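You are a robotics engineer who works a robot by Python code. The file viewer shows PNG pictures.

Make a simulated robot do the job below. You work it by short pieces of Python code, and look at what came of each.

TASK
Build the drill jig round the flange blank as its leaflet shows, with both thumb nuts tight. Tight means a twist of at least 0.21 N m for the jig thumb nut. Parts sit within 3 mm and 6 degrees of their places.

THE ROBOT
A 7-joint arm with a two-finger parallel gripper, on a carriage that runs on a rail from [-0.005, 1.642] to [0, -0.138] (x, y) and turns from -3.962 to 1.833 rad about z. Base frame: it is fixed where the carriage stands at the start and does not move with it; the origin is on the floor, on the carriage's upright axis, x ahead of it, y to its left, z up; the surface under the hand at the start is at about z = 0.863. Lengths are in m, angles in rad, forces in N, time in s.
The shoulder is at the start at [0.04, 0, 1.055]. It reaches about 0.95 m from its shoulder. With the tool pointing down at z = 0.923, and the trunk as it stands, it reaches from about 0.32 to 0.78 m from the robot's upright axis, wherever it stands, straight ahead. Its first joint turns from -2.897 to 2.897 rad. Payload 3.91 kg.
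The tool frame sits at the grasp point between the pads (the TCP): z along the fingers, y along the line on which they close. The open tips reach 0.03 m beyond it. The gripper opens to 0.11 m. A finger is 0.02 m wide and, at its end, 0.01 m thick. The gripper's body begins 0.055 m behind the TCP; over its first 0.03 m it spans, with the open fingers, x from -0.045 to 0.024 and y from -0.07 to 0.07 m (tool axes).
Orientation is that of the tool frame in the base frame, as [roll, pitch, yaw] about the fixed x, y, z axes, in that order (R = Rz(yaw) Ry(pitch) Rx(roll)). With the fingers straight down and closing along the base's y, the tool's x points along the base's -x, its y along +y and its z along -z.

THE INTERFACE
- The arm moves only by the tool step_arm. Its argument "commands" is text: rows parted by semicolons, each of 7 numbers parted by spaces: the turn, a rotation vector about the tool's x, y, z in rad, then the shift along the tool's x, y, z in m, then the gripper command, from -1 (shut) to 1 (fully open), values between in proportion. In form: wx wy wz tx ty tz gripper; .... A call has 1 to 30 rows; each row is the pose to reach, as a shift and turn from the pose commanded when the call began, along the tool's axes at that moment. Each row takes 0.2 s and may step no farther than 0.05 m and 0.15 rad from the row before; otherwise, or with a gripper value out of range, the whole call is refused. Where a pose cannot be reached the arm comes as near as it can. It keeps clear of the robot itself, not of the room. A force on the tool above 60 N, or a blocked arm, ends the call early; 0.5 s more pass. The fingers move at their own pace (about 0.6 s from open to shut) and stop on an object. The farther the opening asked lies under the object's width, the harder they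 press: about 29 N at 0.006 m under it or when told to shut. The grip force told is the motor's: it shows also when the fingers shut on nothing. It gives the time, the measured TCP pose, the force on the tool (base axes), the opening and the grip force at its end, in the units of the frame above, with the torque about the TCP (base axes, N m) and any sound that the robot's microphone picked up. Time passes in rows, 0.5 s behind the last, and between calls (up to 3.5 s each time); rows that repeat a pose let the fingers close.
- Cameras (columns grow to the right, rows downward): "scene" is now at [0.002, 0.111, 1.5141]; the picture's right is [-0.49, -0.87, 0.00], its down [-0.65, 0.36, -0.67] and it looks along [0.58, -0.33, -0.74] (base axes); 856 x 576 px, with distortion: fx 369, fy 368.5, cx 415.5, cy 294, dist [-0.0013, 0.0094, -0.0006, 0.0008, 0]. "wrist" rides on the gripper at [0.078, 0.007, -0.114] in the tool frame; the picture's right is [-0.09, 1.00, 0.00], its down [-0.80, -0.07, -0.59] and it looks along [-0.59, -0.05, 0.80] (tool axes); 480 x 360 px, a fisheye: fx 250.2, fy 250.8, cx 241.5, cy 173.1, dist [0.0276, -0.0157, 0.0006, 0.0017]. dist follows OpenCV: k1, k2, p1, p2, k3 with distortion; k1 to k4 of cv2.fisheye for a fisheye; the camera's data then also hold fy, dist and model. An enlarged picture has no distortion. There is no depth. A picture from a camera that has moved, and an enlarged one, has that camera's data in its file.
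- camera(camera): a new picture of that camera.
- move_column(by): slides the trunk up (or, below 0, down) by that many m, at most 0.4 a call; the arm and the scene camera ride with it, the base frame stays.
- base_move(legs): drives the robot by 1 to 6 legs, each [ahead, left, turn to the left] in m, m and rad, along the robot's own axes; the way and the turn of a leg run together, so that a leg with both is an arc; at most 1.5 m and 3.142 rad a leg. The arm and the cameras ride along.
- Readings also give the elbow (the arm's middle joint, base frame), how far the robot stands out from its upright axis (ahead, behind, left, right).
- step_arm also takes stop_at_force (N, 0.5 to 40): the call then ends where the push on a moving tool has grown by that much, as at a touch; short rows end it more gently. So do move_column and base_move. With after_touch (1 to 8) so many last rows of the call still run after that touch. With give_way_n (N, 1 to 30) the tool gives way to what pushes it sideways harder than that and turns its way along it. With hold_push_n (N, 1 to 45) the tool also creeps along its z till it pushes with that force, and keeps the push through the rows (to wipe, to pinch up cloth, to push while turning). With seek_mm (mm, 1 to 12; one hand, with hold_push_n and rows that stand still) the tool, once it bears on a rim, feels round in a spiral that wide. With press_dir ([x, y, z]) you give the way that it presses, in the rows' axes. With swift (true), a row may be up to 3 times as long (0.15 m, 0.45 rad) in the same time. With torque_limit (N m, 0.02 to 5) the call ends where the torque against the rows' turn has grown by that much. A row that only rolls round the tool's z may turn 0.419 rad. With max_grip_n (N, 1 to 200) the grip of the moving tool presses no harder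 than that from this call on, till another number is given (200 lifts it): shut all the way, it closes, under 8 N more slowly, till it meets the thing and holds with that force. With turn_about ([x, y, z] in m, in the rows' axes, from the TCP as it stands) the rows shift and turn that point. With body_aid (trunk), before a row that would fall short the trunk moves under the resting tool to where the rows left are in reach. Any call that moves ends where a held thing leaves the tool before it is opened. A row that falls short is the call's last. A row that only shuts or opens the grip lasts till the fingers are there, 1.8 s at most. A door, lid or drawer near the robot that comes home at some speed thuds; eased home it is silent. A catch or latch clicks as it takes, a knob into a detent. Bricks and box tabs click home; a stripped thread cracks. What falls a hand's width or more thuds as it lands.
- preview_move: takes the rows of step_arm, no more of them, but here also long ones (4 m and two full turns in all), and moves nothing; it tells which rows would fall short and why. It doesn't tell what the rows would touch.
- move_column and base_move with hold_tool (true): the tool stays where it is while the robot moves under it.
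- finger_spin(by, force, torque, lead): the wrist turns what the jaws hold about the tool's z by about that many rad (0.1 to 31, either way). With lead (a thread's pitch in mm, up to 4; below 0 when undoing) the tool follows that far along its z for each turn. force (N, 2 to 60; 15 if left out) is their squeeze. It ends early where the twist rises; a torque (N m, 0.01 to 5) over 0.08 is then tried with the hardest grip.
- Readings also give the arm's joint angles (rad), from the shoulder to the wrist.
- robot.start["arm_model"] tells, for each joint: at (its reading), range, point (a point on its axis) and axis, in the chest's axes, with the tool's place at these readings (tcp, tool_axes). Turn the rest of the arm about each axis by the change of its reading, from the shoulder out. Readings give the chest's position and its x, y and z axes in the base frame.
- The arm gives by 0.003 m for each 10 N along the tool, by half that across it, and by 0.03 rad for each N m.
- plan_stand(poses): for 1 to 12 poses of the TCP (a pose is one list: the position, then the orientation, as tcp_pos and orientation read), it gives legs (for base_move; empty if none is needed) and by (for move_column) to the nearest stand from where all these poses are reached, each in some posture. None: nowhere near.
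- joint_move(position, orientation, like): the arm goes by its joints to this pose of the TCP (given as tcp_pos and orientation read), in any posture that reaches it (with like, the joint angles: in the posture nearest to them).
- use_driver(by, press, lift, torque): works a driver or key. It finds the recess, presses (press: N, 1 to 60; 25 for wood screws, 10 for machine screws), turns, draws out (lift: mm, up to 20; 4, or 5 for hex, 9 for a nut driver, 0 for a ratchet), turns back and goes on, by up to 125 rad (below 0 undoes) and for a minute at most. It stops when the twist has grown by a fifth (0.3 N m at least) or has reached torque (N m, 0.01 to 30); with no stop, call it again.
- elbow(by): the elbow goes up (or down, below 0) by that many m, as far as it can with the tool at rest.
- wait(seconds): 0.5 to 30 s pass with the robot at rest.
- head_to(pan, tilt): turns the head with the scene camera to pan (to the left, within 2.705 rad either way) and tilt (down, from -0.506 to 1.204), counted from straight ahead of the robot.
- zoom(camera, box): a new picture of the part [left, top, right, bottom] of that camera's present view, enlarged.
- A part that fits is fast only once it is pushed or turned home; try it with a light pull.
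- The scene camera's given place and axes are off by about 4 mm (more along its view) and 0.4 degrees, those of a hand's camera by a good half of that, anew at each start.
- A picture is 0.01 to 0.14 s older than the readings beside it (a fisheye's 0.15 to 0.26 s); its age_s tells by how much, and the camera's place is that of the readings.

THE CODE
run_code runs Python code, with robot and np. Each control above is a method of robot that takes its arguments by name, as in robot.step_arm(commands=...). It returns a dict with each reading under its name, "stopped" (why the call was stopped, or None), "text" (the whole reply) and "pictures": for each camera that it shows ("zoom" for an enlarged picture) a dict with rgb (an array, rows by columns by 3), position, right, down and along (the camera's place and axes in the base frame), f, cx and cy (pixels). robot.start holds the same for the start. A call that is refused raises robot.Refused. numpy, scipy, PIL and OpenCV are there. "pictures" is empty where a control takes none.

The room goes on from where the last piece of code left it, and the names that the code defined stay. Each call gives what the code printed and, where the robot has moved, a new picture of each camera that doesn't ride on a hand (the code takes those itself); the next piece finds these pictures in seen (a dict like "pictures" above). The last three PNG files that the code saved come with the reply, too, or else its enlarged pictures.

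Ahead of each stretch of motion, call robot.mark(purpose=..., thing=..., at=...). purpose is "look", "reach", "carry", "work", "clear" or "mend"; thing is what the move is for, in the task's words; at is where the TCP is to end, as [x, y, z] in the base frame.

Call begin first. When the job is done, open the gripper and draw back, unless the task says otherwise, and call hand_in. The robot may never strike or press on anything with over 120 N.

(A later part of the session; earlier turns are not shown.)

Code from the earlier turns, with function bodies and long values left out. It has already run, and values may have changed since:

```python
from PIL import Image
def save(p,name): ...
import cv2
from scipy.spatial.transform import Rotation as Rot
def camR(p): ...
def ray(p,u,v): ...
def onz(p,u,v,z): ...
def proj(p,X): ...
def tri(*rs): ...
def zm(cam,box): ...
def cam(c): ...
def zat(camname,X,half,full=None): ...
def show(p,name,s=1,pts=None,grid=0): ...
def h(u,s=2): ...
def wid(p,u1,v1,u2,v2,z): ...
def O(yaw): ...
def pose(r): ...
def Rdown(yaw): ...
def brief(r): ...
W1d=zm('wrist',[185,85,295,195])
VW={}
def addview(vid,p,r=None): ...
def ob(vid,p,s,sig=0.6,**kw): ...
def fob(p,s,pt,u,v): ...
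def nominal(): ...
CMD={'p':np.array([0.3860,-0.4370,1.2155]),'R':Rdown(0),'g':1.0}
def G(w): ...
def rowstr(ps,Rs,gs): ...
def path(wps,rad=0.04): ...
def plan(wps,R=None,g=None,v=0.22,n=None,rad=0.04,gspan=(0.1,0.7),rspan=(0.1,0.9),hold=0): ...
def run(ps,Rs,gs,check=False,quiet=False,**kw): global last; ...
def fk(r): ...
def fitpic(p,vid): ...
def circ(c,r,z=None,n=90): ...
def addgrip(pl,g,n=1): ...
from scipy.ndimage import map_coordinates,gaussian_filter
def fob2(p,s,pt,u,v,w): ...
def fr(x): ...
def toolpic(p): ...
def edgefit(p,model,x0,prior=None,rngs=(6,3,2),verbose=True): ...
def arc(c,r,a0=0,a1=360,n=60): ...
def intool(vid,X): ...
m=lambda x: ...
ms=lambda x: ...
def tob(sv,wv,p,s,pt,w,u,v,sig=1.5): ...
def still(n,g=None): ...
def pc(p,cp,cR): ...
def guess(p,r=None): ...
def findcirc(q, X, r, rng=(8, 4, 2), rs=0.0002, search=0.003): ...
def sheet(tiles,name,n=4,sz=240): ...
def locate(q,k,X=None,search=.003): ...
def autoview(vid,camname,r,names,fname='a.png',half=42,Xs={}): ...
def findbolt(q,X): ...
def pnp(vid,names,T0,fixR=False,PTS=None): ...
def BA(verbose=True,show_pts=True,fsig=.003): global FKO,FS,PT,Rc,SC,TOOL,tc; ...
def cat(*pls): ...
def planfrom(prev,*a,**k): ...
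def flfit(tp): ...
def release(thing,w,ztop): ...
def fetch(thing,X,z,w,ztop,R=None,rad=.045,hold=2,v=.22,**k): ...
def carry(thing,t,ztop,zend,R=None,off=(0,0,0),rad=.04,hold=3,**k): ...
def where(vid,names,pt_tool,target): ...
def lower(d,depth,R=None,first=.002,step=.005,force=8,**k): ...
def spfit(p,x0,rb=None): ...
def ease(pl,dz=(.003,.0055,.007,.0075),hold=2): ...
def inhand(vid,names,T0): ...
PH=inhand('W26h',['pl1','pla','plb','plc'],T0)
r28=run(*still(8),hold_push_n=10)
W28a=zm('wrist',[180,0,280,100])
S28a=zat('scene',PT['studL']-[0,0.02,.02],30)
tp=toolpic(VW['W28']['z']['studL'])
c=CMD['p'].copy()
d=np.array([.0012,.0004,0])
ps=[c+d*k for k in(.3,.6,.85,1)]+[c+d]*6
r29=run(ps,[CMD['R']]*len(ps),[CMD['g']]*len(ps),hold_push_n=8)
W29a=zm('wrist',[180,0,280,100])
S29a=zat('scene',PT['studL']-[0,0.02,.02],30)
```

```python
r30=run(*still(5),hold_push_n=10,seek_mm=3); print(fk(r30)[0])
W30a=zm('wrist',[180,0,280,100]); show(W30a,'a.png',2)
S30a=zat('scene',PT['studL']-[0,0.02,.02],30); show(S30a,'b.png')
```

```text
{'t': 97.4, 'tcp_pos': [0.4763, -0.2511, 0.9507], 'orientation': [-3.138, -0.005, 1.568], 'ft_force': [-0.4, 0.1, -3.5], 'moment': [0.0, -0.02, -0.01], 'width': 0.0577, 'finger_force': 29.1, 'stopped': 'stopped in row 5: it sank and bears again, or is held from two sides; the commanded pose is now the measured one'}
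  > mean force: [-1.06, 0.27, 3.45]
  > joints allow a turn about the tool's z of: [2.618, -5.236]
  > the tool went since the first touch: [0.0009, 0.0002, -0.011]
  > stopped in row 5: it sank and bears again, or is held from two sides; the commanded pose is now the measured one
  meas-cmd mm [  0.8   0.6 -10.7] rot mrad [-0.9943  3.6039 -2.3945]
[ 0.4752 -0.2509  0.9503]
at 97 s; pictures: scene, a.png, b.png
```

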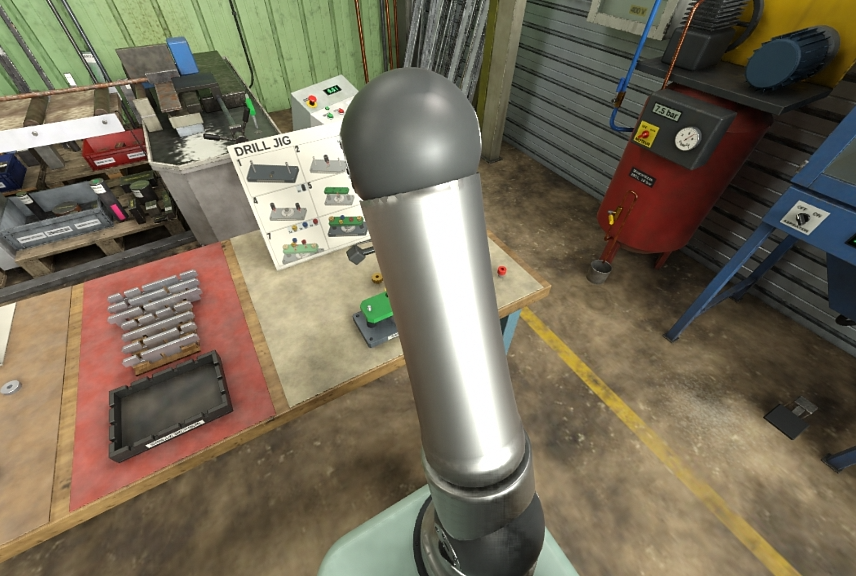

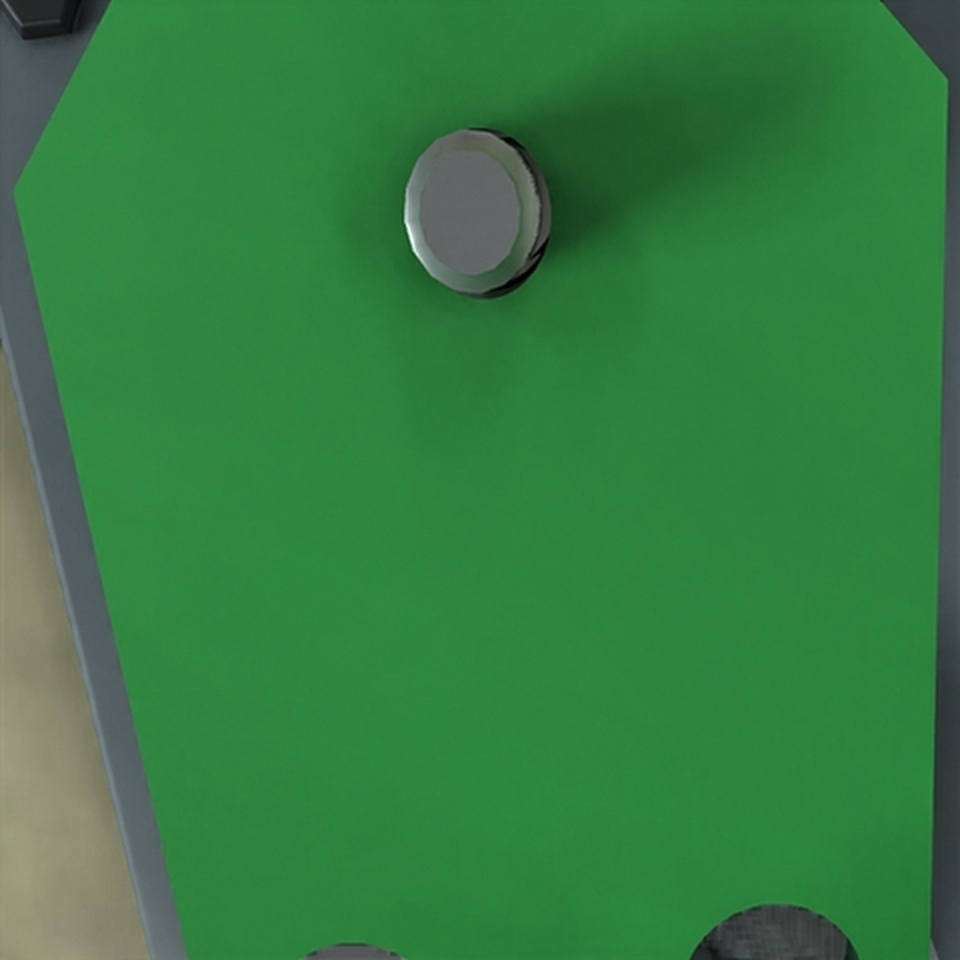

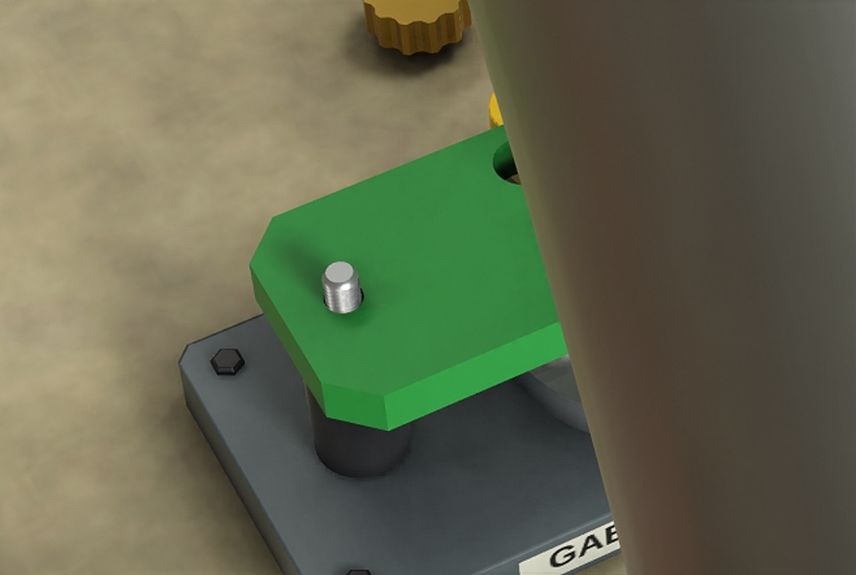

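```python
g=guess(cam('wrist'),r30); zn=guess(zat('wrist',PT['nut1'],30,g),r30); show(zn,'a.png',1.5)
def ortho(q,c,half=.018,n=480):
    a=np.linspace(half,-half,n); X,Y=np.meshgrid(a,a,indexing='ij'); uv=proj(q,np.c_[c[0]+X.ravel(),c[1]+Y.ravel(),np.full(n*n,c[2])]).reshape(n,n,2).astype(np.float32)
    return cv2.remap(q['rgb'].astype(np.uint8),uv[...,0],uv[...,1],cv2.INTER_CUBIC)
o1=ortho(zn,PT['nut1']); o2=ortho(fitpic(W1d,'W1'),PT['nut2']); Image.fromarray(np.hstack([o1,o2])).save('b.png')
Sn=zat('scene',PT['nut1'],12); q=fitpic(Sn,'S7'); n1=PT['nut1']
show(q,'c.png',1,np.vstack([circ(n1,.014),circ(n1,.014,n1[2]-.012),circ(n1,.008,.8623)]))
```

```text
at 97 s; pictures: a.png, b.png, c.png
```

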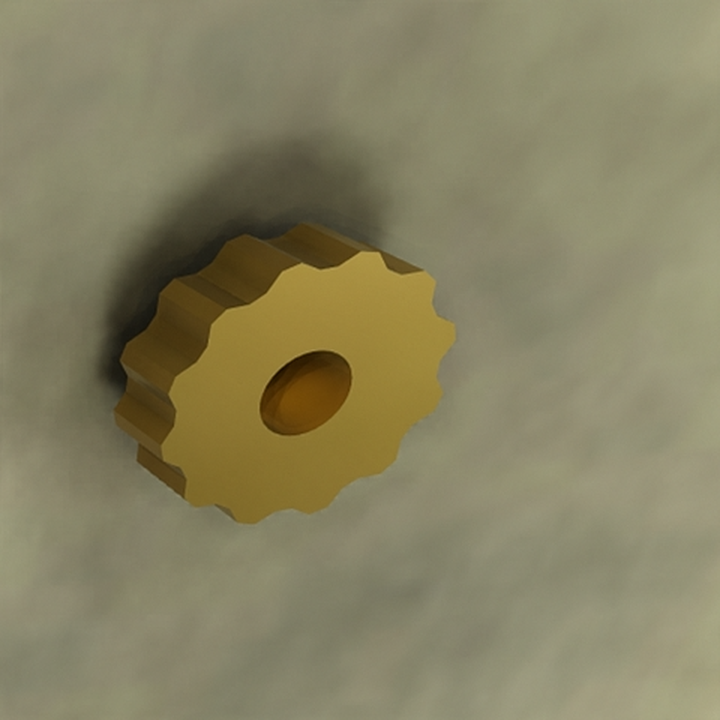

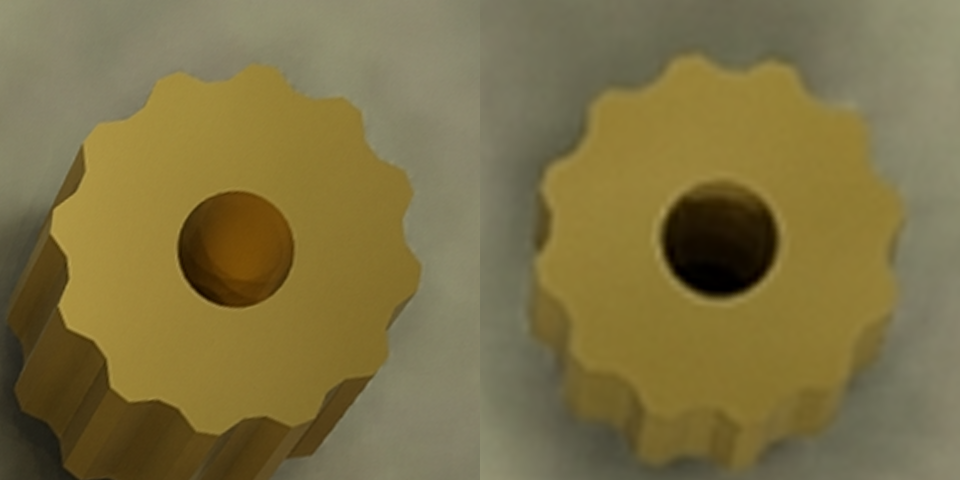

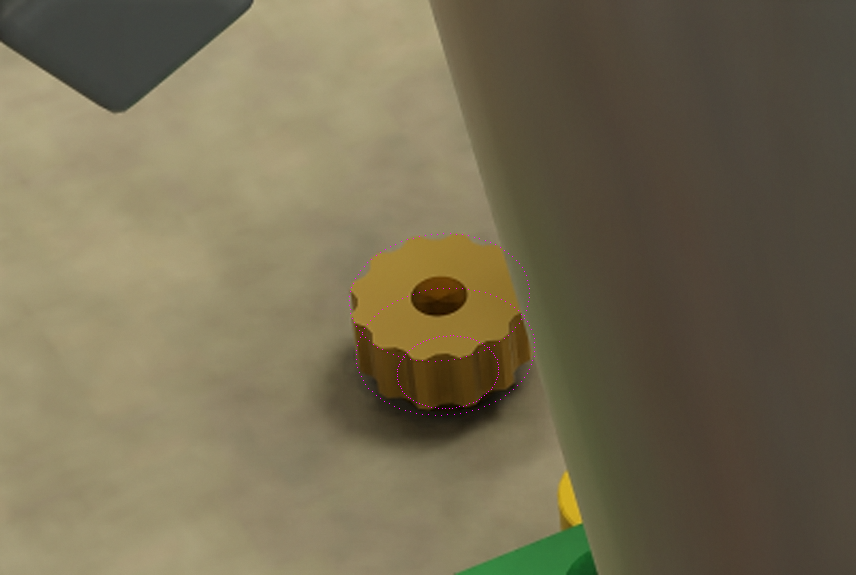

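```python
p_,R_=fk(r30); CMD.update(p=p_+FKO,R=R_)
release('green drill plate',.076,.995)
Rn1=Rdown(np.radians(-52.4))
c=CMD['p'].copy(); X=PT['nut1']; robot.mark(purpose='reach',thing='thumb nut',at=[X[0],X[1],.897])
pl=plan([[c[0],c[1],.995],[X[0],X[1],.995],[X[0],X[1],.9035]],R=Rn1,g=G(.046),rad=.04,gspan=(.35,.65),rspan=(.22,.85))
pl=ease(pl,dz=(.003,.005,.006),hold=2); print(np.round(np.array(pl[0]),3))
r31=run(*pl)
W31=cam('wrist'); show(W31,'b.png',2)
autoview('W31','wrist',r31,['nut1','yel'],half=42); print(fk(r31)[0])
T,s=pnp('W31',['nut1','yel'],(VW['W31']['fk'][0]+FKO,VW['W31']['fk'][1])); print(s.x*1e3,np.abs(s.fun).max(),T[1].inv().apply(PT['nut1']-T[0]))
```

```text
[[ 0.476 -0.251  0.955]
 [ 0.476 -0.251  0.967]
 [ 0.483 -0.251  0.985]
 [ 0.505 -0.25   0.994]
 [ 0.532 -0.25   0.995]
 [ 0.561 -0.249  0.995]
 [ 0.588 -0.248  0.988]
 [ 0.601 -0.248  0.964]
 [ 0.601 -0.248  0.94 ]
 [ 0.601 -0.248  0.921]
 [ 0.601 -0.248  0.908]
 [ 0.601 -0.248  0.904]
 [ 0.601 -0.248  0.9  ]
 [ 0.601 -0.248  0.898]
 [ 0.601 -0.248  0.898]
 [ 0.601 -0.248  0.898]
 [ 0.601 -0.248  0.898]]
{'t': 101.5, 'tcp_pos': [0.6016, -0.2485, 0.8968], 'orientation': [3.14, -0.006, 2.226], 'ft_force': [-1.4, -0.7, -1.0], 'moment': [0.02, -0.02, -0.01], 'width': 0.0459, 'finger_force': 0.1, 'stopped': None}
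  > mean force: [0.36, -0.03, 0.07]
  > joints allow a turn about the tool's z of: [2.967, -4.363]
  meas-cmd mm [ 0.1695 -0.8259 -0.7   ] rot mrad [ 5.7267  2.3961 -1.0449]
[ 0.6016 -0.2492  0.8977]
[-0.0077  0.0347 -1.2988  0.1801  1.1971  2.2629] 0.754299804894718 [0.0017 0.0004 0.0171]
at 102 s; pictures: scene, b.png, a.png
```

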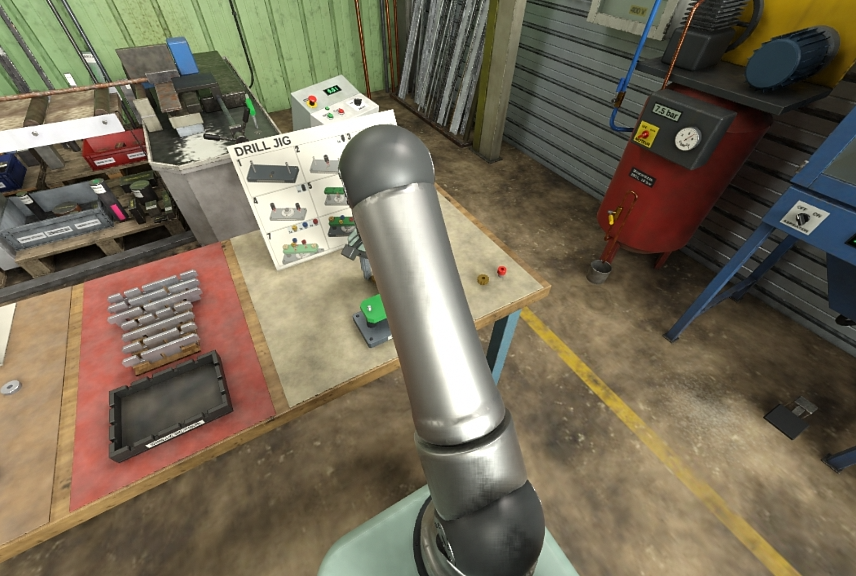

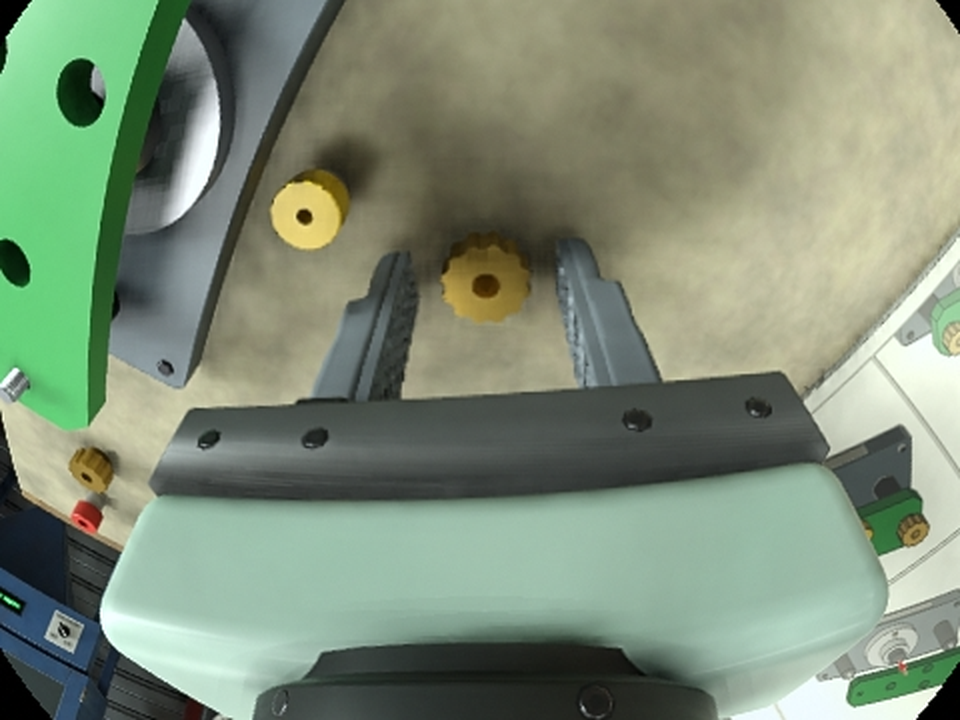

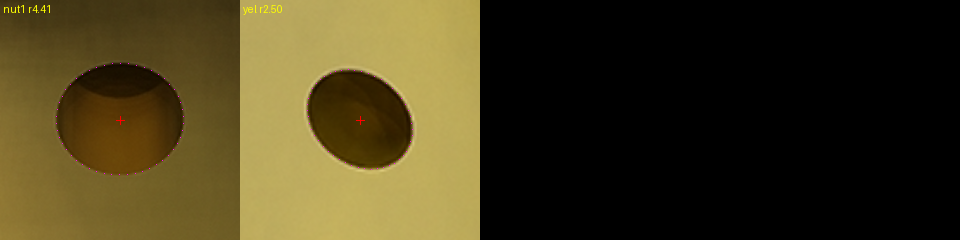

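```python
autoview('W31','wrist',r31,['nut1','yel','b3','nut2','red'],half=42)
T,s=pnp('W31',['nut1','yel','b3','nut2','red'],(VW['W31']['fk'][0]+FKO,VW['W31']['fk'][1])); nt=T[1].inv().apply(PT['nut1']-T[0]); print(s.x*1e3,np.abs(s.fun).max(),nt,'rot err',(T[1]*CMD['R'].inv()).as_rotvec()*1e3,(VW['W31']['fk'][1]*CMD['R'].inv()).as_rotvec()*1e3)
```

```text
[ 0.0106  0.0978 -1.2462 -2.0071  2.2205  2.1285] 0.7401814872053066 [0.0017 0.0003 0.0171] rot err [2.661  1.6179 1.141 ] [ 4.6686 -0.6066 -0.9829]
at 102 s; pictures: a.png
```

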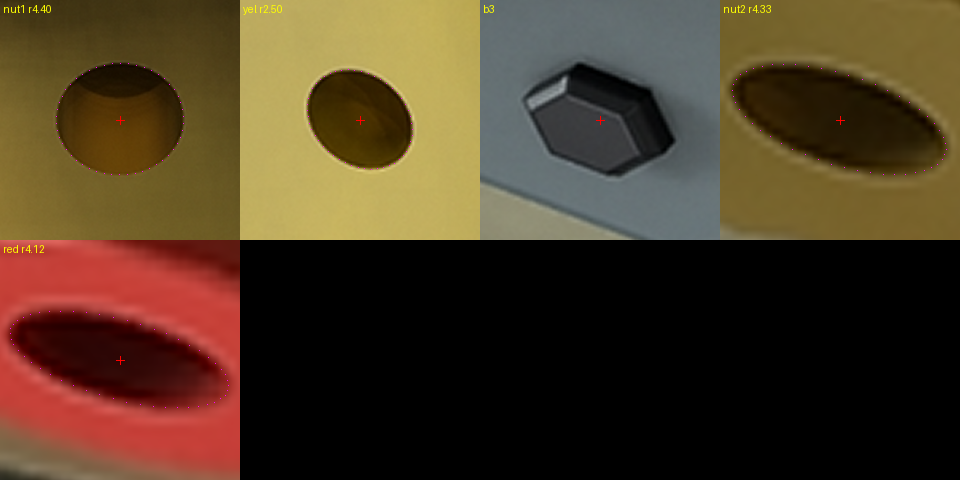

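```python
c=CMD['p']+T[1].apply([.0017,.0003,0]); Rr=Rot.from_rotvec([-.003,0,0])*CMD['R']
r32=run([c]*3,[Rr]*3,[G(.04),G(.036),G(.036)])
autoview('W32','wrist',r32,['nut1','yel','b3','nut2','red'],half=42)
T,s=pnp('W32',['nut1','yel','b3','nut2','red'],(VW['W32']['fk'][0]+FKO,VW['W32']['fk'][1])); nt=T[1].inv().apply(PT['nut1']-T[0]); print(s.x*1e3,np.abs(s.fun).max(),nt,'rot err',(T[1]*Rn1.inv()).as_rotvec()*1e3)
if abs(nt[0])<.0006:
    r33=run(*still(2,G(.019)))
    W33a=zm('wrist',[195,95,290,190]); tp=toolpic(W33a); _,nh=findcirc(tp,np.array([0,0,nt[2]]),.0044); print(nh); show(tp,'b.png',2)
```

```text
{'t': 102.2, 'tcp_pos': [0.6006, -0.2455, 0.8966], 'orientation': [-3.14, 0.006, 2.226], 'ft_force': [-0.3, 0.2, 0.4], 'moment': [0.02, 0.02, -0.05], 'width': 0.0358, 'finger_force': 0.1, 'stopped': None}
  > mean force: [0.13, 0.25, -0.3]
  > joints allow a turn about the tool's z of: [2.967, -4.363]
  meas-cmd mm [-0.0292  0.6451 -0.9054] rot mrad [-2.7267 -2.3976 -1.0413]
[ 0.1782  0.354  -0.8867 -2.4926  2.303   2.4559] 0.8308801788648248 [-0.0003 -0.0003  0.0169] rot err [-8.8866 -0.0531  0.9114]
{'t': 103.3, 'tcp_pos': [0.6007, -0.2456, 0.8966], 'orientation': [-3.138, 0.006, 2.226], 'ft_force': [0.3, 0.1, -0.4], 'moment': [-0.02, 0.01, 0.02], 'width': 0.0265, 'finger_force': 28.0, 'stopped': None}
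  > mean force: [-0.2, -0.15, 0.0]
  > joints allow a turn about the tool's z of: [2.967, -4.363]
  meas-cmd mm [ 0.0708  0.5451 -0.9054] rot mrad [-3.9462 -0.8124 -1.0497]
[ 0.0002 -0.      0.0043]
at 103 s; pictures: scene, a.png, b.png
```

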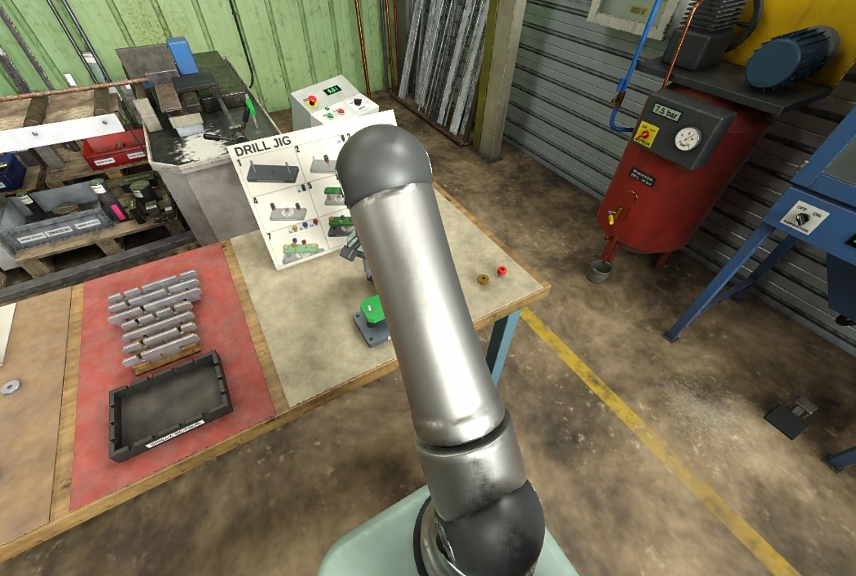

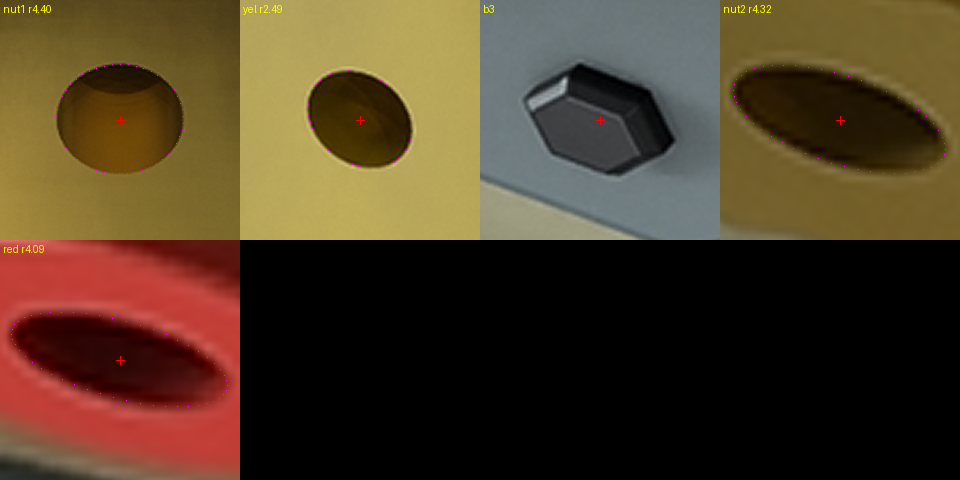

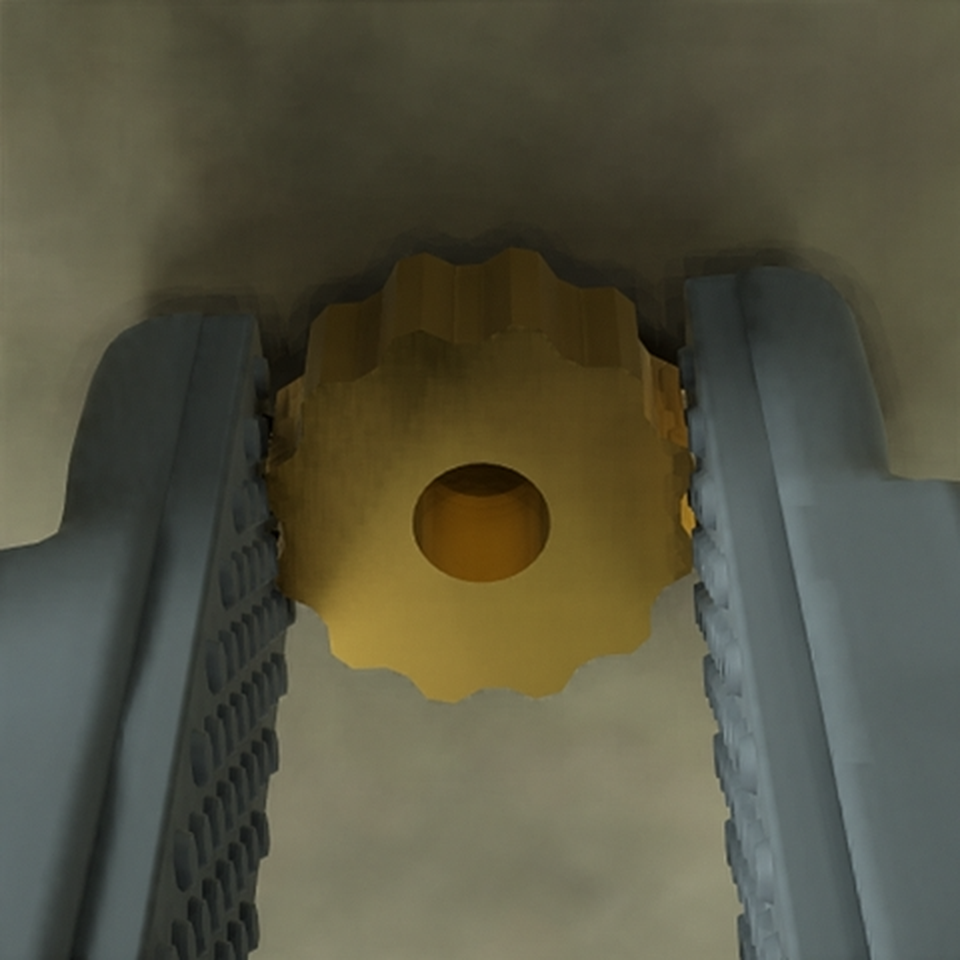

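```python
st=PT['studL']
pl=ease(carry('thumb nut',[st[0],st[1],.937+.0336+.003+.0075],.992,.969,R=Rn1,off=(.0002,0,-.0005),hold=0)); print(np.round(np.array(pl[0]),4))
r34=run(*pl)
W34=cam('wrist'); show(W34,'b.png',2)
autoview('W34','wrist',r34,['b1','b2','b4','studR'])
S34=cam('scene'); S34a=zat('scene',st,19,S34); show(S34a,'c.png')
T,d=where('W34',['b1','b2','b4','studR'],[.0002,0,.0336],st)
```

```text
[[ 0.6006 -0.2461  0.9053]
 [ 0.6006 -0.2461  0.9263]
 [ 0.6005 -0.2461  0.9567]
 [ 0.5861 -0.2379  0.987 ]
 [ 0.5539 -0.2196  0.992 ]
 [ 0.5225 -0.2018  0.992 ]
 [ 0.4961 -0.1868  0.9916]
 [ 0.4782 -0.1766  0.9881]
 [ 0.4756 -0.1751  0.9816]
 [ 0.4756 -0.1751  0.9786]
 [ 0.4756 -0.1751  0.9761]
 [ 0.4756 -0.1751  0.9746]
 [ 0.4756 -0.1751  0.9741]
 [ 0.4756 -0.1751  0.9741]
 [ 0.4756 -0.1751  0.9741]]
{'t': 106.4, 'tcp_pos': [0.4761, -0.1749, 0.9756], 'orientation': [-3.139, 0.003, 2.228], 'ft_force': [-0.1, 0.3, -1.1], 'moment': [-0.04, 0.0, 0.0], 'width': 0.0265, 'finger_force': 28.8, 'stopped': None}
  > mean force: [-0.07, 0.17, -0.85]
  > joints allow a turn about the tool's z of: [3.142, -4.712]
  meas-cmd mm [0.4622 0.248  1.5   ] rot mrad [-3.9589  0.2218  0.956 ]
pnp-fk [ -2.8315   1.3975   1.9729  -3.3581 -30.1986  -2.8188] res 10.85 tool [ 0.4723 -0.1747  0.9774] act-cmd [-3.3481  0.4247  3.3353] rot err [ -7.0356 -28.7002  -3.9201]
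to go mm [ 2.7057 -0.3453 -6.7687]
at 106 s; pictures: scene, b.png, a.png, c.png
```

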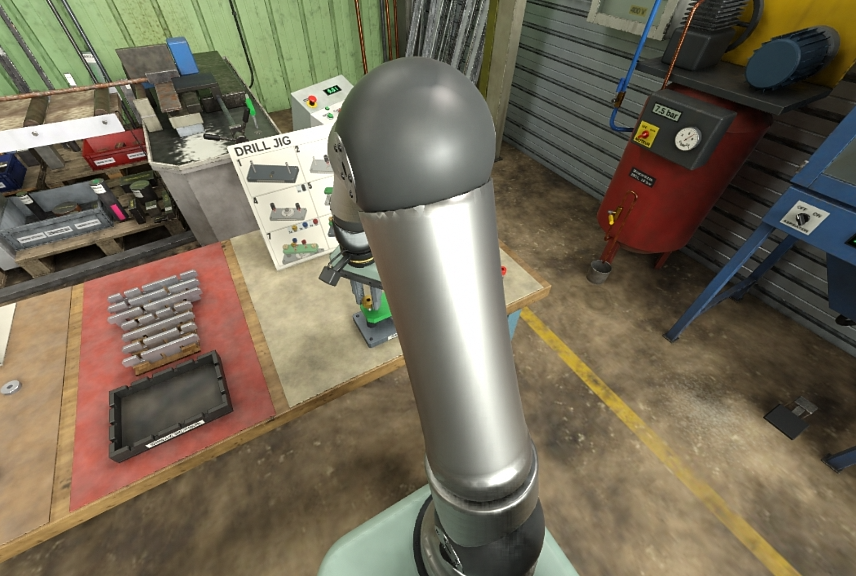

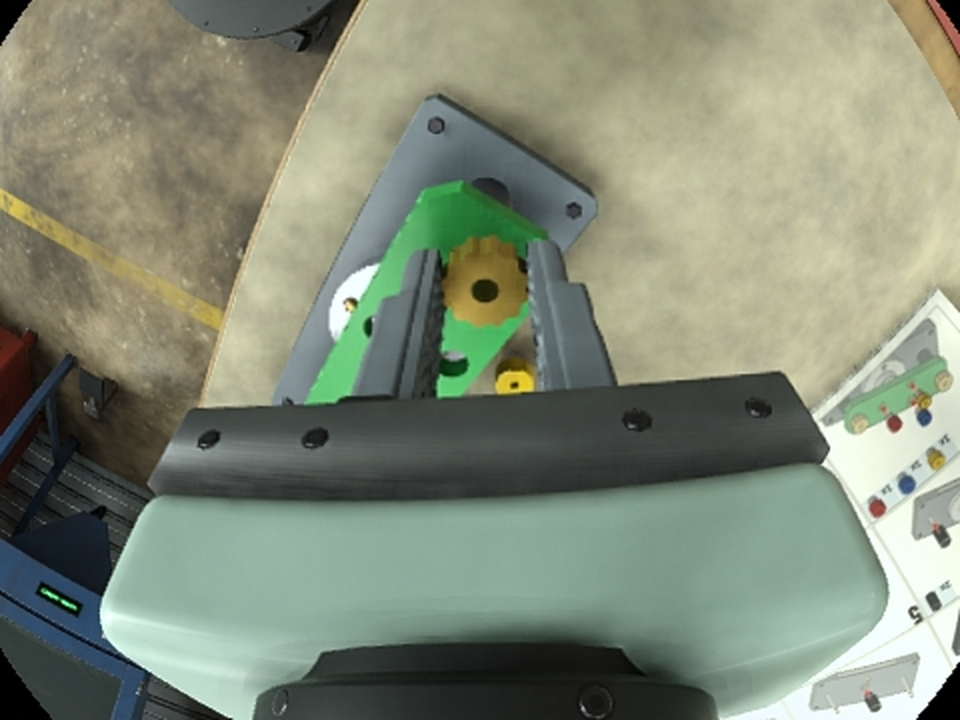

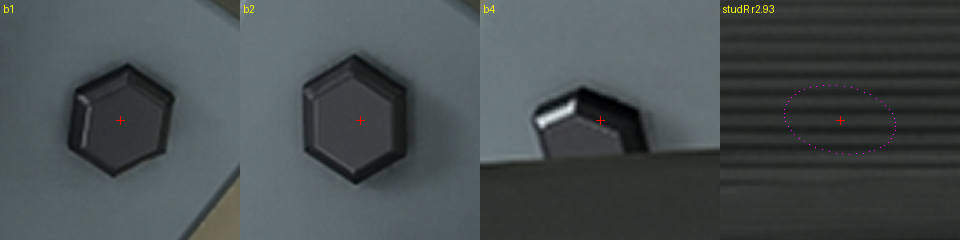

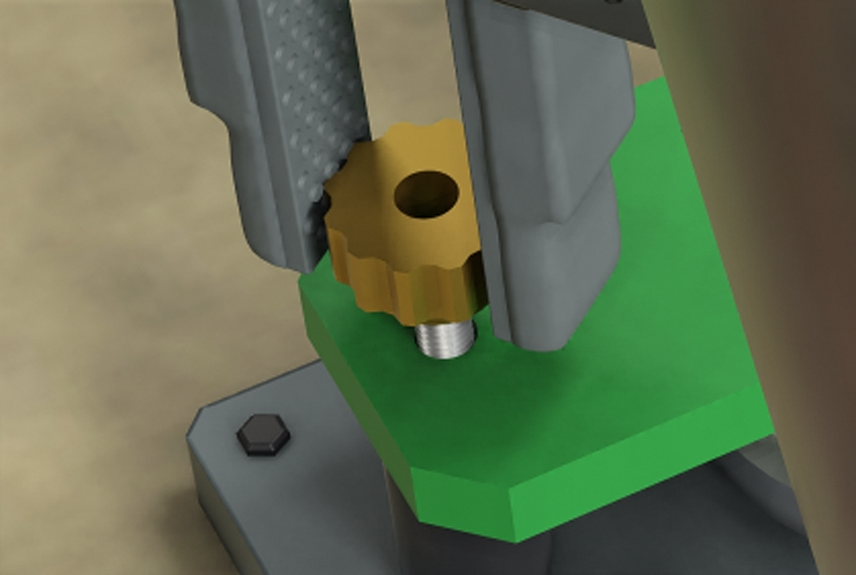

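```python
autoview('W34','wrist',r34,['b1','b2','yel'])
T,d=where('W34',['b1','b2','yel'],[.0002,0,.0336],st)
q=fitpic(VW['W7']['z']['studL'],'W7'); v=q['position']-st; a0=np.arctan2(v[1],v[0])
zs=np.arange(0,.014,.00004); A=a0+np.linspace(-1,1,120)
pts=np.array([[st[0]+.004*np.cos(a),st[1]+.004*np.sin(a),st[2]-z] for z in zs for a in A]); uv=proj(q,pts).reshape(len(zs),len(A),2).astype(np.float32)
o=cv2.remap(q['rgb'].astype(np.uint8),uv[...,0],uv[...,1],cv2.INTER_CUBIC); Image.fromarray(o).resize((480,700)).save('b.png')
pr=o[35:240,:].mean(-1)[:,5:35].mean(1); pr=pr-gaussian_filter(pr,15); f=np.abs(np.fft.rfft(pr*np.hanning(len(pr)),4096)); print('pitch mm',.04*4096/(f[40:].argmax()+40))
show(fitpic(S34a,'S7'),'c.png',1.3,np.vstack([circ(st,.004,.9285),T[0]+T[1].apply(circ([.0002,0,.0169],.0044))]))
```

```text
pnp-fk [1.0038 0.6538 0.0819 1.9856 1.2176 2.1963] res 0.76 tool [ 0.4761 -0.1755  0.9755] act-cmd [ 0.4872 -0.319   1.4443] rot err [-1.7124  2.7095  1.157 ]
to go mm [-0.074   0.2182 -4.8678]
pitch mm 1.2412121212121212
at 106 s; pictures: a.png, b.png, c.png
```

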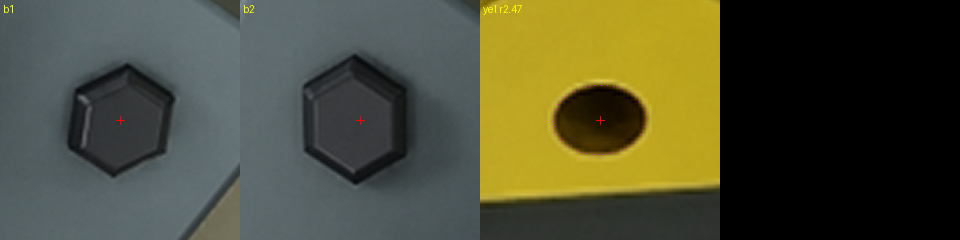

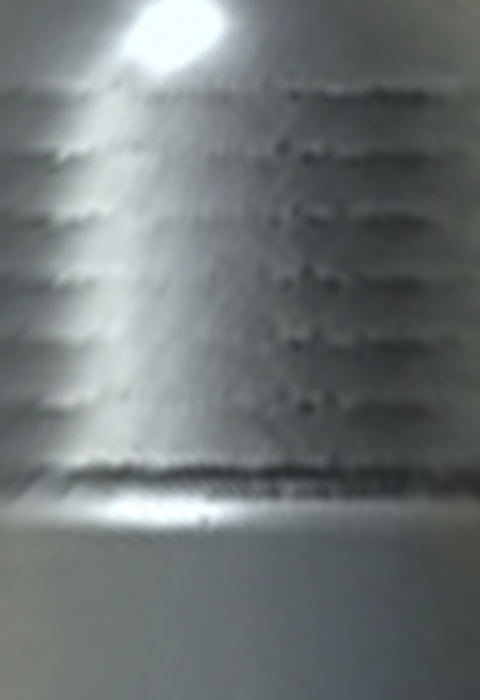

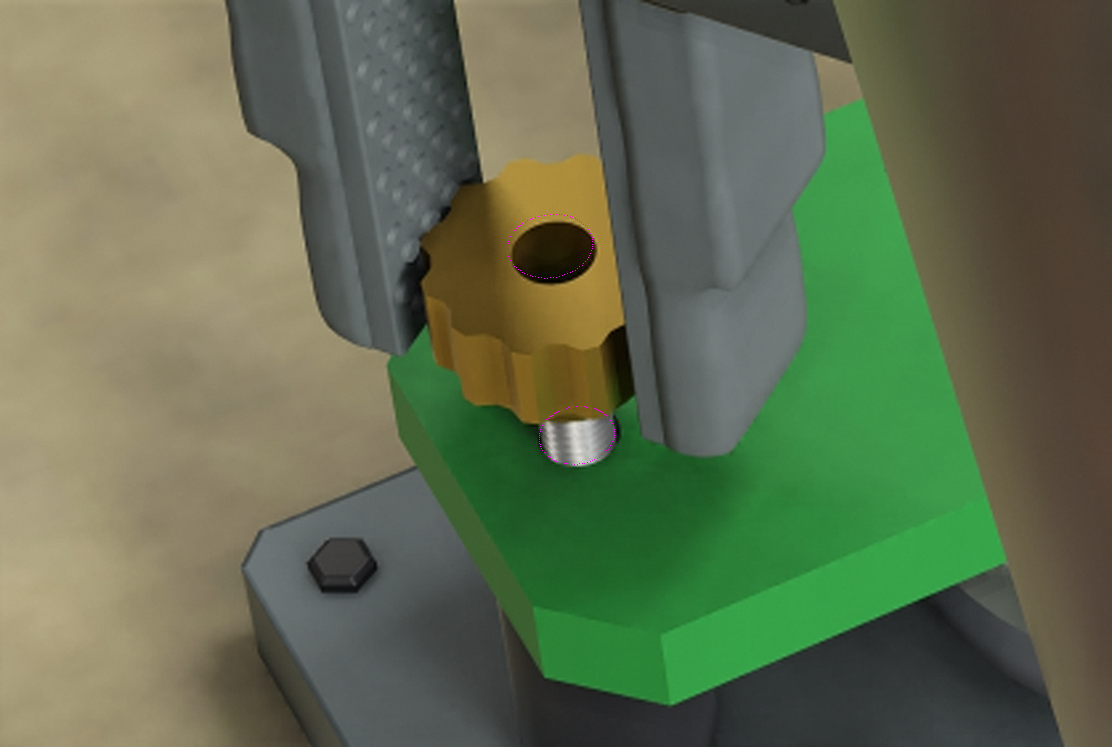

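```python
r35=lower([.0002,.0003],.014,first=.002,step=.002,force=5)
S35=cam('scene'); S35a=zat('scene',st,19,S35); show(S35a,'c.png',1.3)
autoview('W35','wrist',r35,['b1','b2','yel'])
T,d=where('W35',['b1','b2','yel'],[.0002,0,.0336],st)
W35a=zm('wrist',[195,95,290,190]); show(W35a,'b.png',2)
```

```text
{'t': 108.0, 'tcp_pos': [0.4762, -0.1757, 0.9719], 'orientation': [-3.139, 0.003, 2.228], 'ft_force': [0.4, -0.6, -0.6], 'moment': [0.01, 0.01, 0.02], 'width': 0.0265, 'finger_force': 28.0, 'stopped': "stopped in row 5: the force on the tool changed by as much as was asked; the commanded pose now lies on the row's line, as far along as the tool got"}
  > joints allow a turn about the tool's z of: [3.142, -4.712]
  > stopped in row 5: the force on the tool changed by as much as was asked; the commanded pose now lies on the row's line, as far along as the tool got
  meas-cmd mm [ 0.3622 -0.852  11.8   ] rot mrad [-3.9589  0.2218  0.956 ]
fk [ 0.4768 -0.1756  0.9721]
pnp-fk [ 0.5733 -0.3612 -0.0675  1.4615  0.8897  1.2451] res 0.58 tool [ 0.4773 -0.176   0.972 ] act-cmd [ 1.5111 -1.122  -0.0675] rot err [-1.524   2.1551  1.1496]
to go mm [-1.3166  0.7149 -1.3485]
at 108 s; pictures: scene, c.png, a.png, b.png
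```

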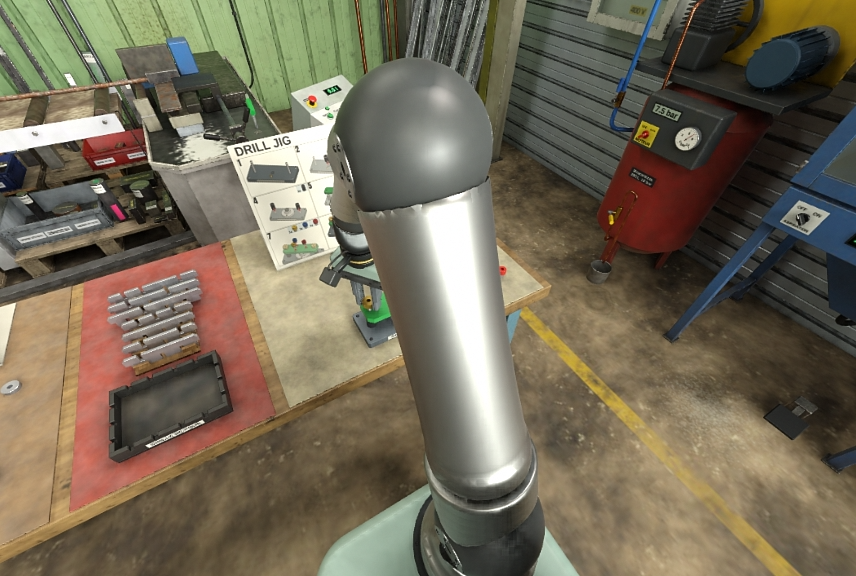

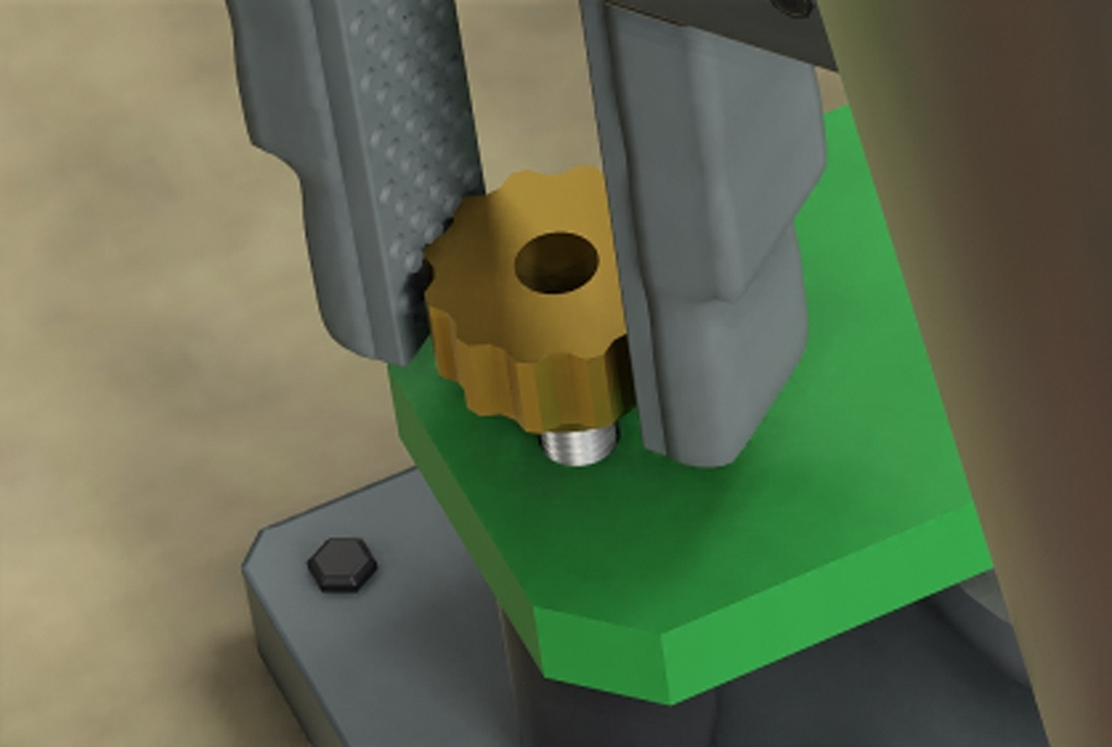

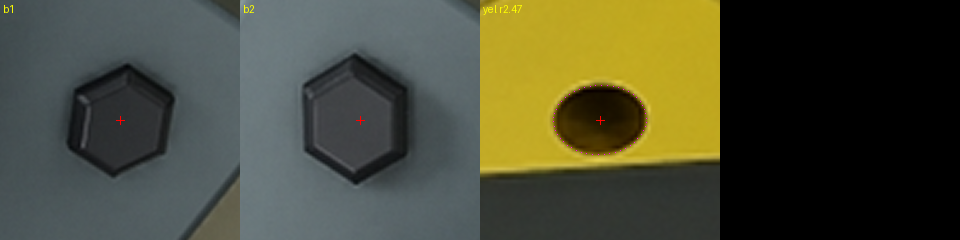

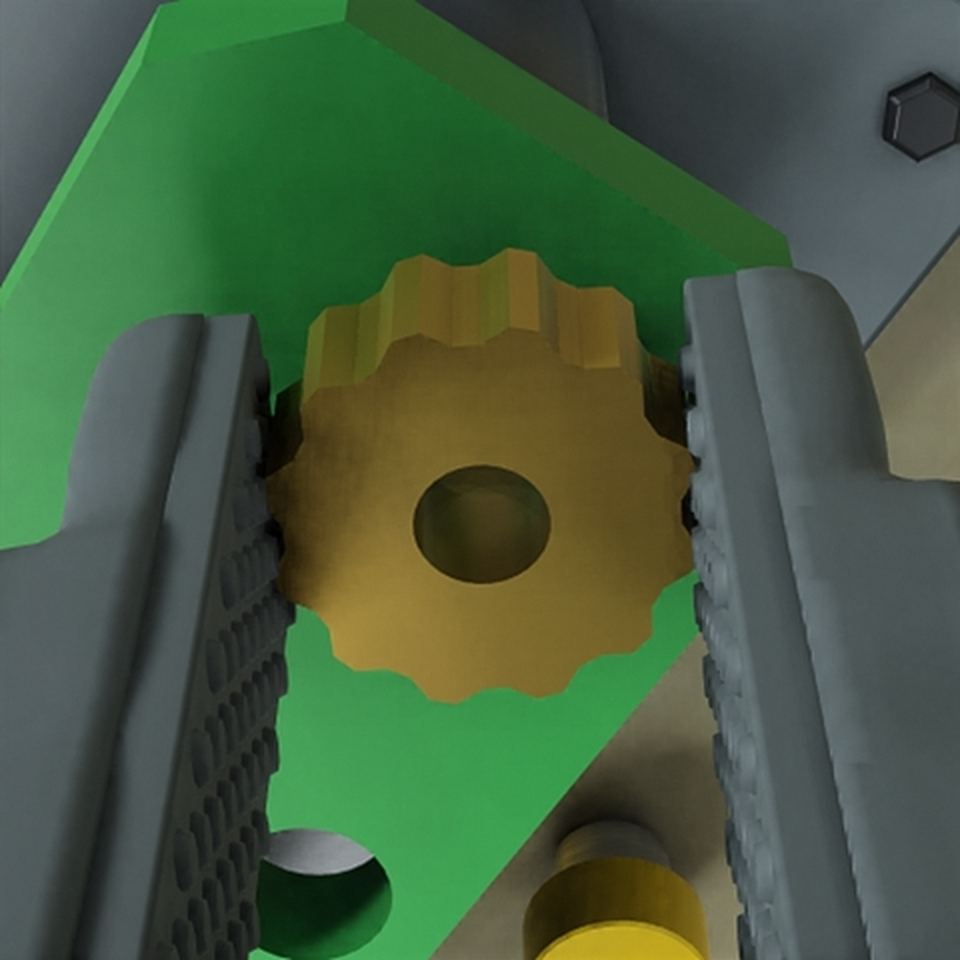

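```python
def scenefix(z,names=('b1',)):
    """scene zoom with the fitted pose, turned slightly so that reference bolts match"""
    q=fitpic(z,'S7'); dd=[]
    for k in names:
        uv=findbolt(q,PT[k]); dd.append(np.array(uv)-proj(q,PT[k])[0])
    dd=np.mean(dd,0); print('scene px shift',dd); q['cx']+=dd[0]; q['cy']+=dd[1]; return q
q=scenefix(S35a)
uv,x=findcirc(q,np.array([.477,-.176,.954]),.0044); rs=ray(q,*uv)
qw=pc(W35a,T[0]+T[1].apply(tc),T[1]*Rc); uvw,xw=findcirc(qw,np.array([.477,-.176,.954]),.0044); rw=ray(qw,*uvw)
X,e=tri(rs,rw); print(X,e,'in tool',T[1].inv().apply(X-T[0]),'stud',st, x,xw)
for z in(.953,.954,.955): print(z,rs[0]+rs[1]*(z-rs[0][2])/rs[1][2],rw[0]+rw[1]*(z-rw[0][2])/rw[1][2])
```

```text
scene px shift [ 1.3426 -0.0469]
[ 0.4775 -0.1762  0.9543] [0.00017193842493336172, 0.0001719384249334303] in tool [-0.0002  0.      0.0177] stud [ 0.4758 -0.1751  0.9371] [ 0.4776 -0.1761  0.0043] [ 0.4776 -0.1765  0.0044]
0.953 [ 0.4784 -0.1764  0.953 ] [ 0.4779 -0.177   0.953 ]
0.954 [ 0.4776 -0.1761  0.954 ] [ 0.4776 -0.1765  0.954 ]
0.955 [ 0.4767 -0.1758  0.955 ] [ 0.4773 -0.176   0.955 ]
at 108 s; pictures: none, as the robot has not moved
```

```python
c=CMD['p'].copy(); d=np.array([-.0016,.001,0])
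ps=[c+d+[0,0,.0007],c+d+[0,0,.0004]]+[c+d+[0,0,-z] for z in np.arange(.0005,.010,.0015)]
r36=run(ps,[CMD['R']]*len(ps),[CMD['g']]*len(ps),stop_at_force=6); CMD['p']=np.r_[(c+d)[:2],fk(r36)[0][2]]; print(fk(r36)[0])
S36a=zat('scene',st,19); show(S36a,'c.png',1.3)
autoview('W36','wrist',r36,['b1','b2','yel'])
T,d=where('W36',['b1','b2','yel'],[-.0002,0,.0344],st)
q=scenefix(S36a); zt=T[0][2]-.0177; print(zt,findcirc(q,np.array([.476,-.175,zt]),.0044)[1])
```

```text
{'t': 109.9, 'tcp_pos': [0.4748, -0.1752, 0.9672], 'orientation': [-3.139, 0.004, 2.228], 'ft_force': [-0.5, -0.6, 0.1], 'moment': [-0.02, -0.08, 0.01], 'width': 0.0265, 'finger_force': 27.9, 'stopped': "stopped in row 7: the force on the tool changed by as much as was asked; the commanded pose now lies on the row's line, as far along as the tool got"}
  > joints allow a turn about the tool's z of: [3.142, -4.712]
  > stopped in row 7: the force on the tool changed by as much as was asked; the commanded pose now lies on the row's line, as far along as the tool got
  meas-cmd mm [ 0.5622 -1.352   4.6075] rot mrad [-4.7509 -0.3887  0.9547]
[ 0.4747 -0.1753  0.9681]
pnp-fk [0.7499 0.6605 0.2787 1.3268 1.0321 3.248 ] res 1.08 tool [ 0.4755 -0.1747  0.9684] act-cmd [ 1.2403 -0.8106  0.2787] rot err [-2.9462  1.4017  1.5239]
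to go mm [ 0.2856 -0.2297  3.0545]
scene px shift [ 1.2497 -0.2629]
0.9507217560878297 [ 0.4754 -0.175   0.0044]
at 110 s; pictures: scene, c.png, a.png
```

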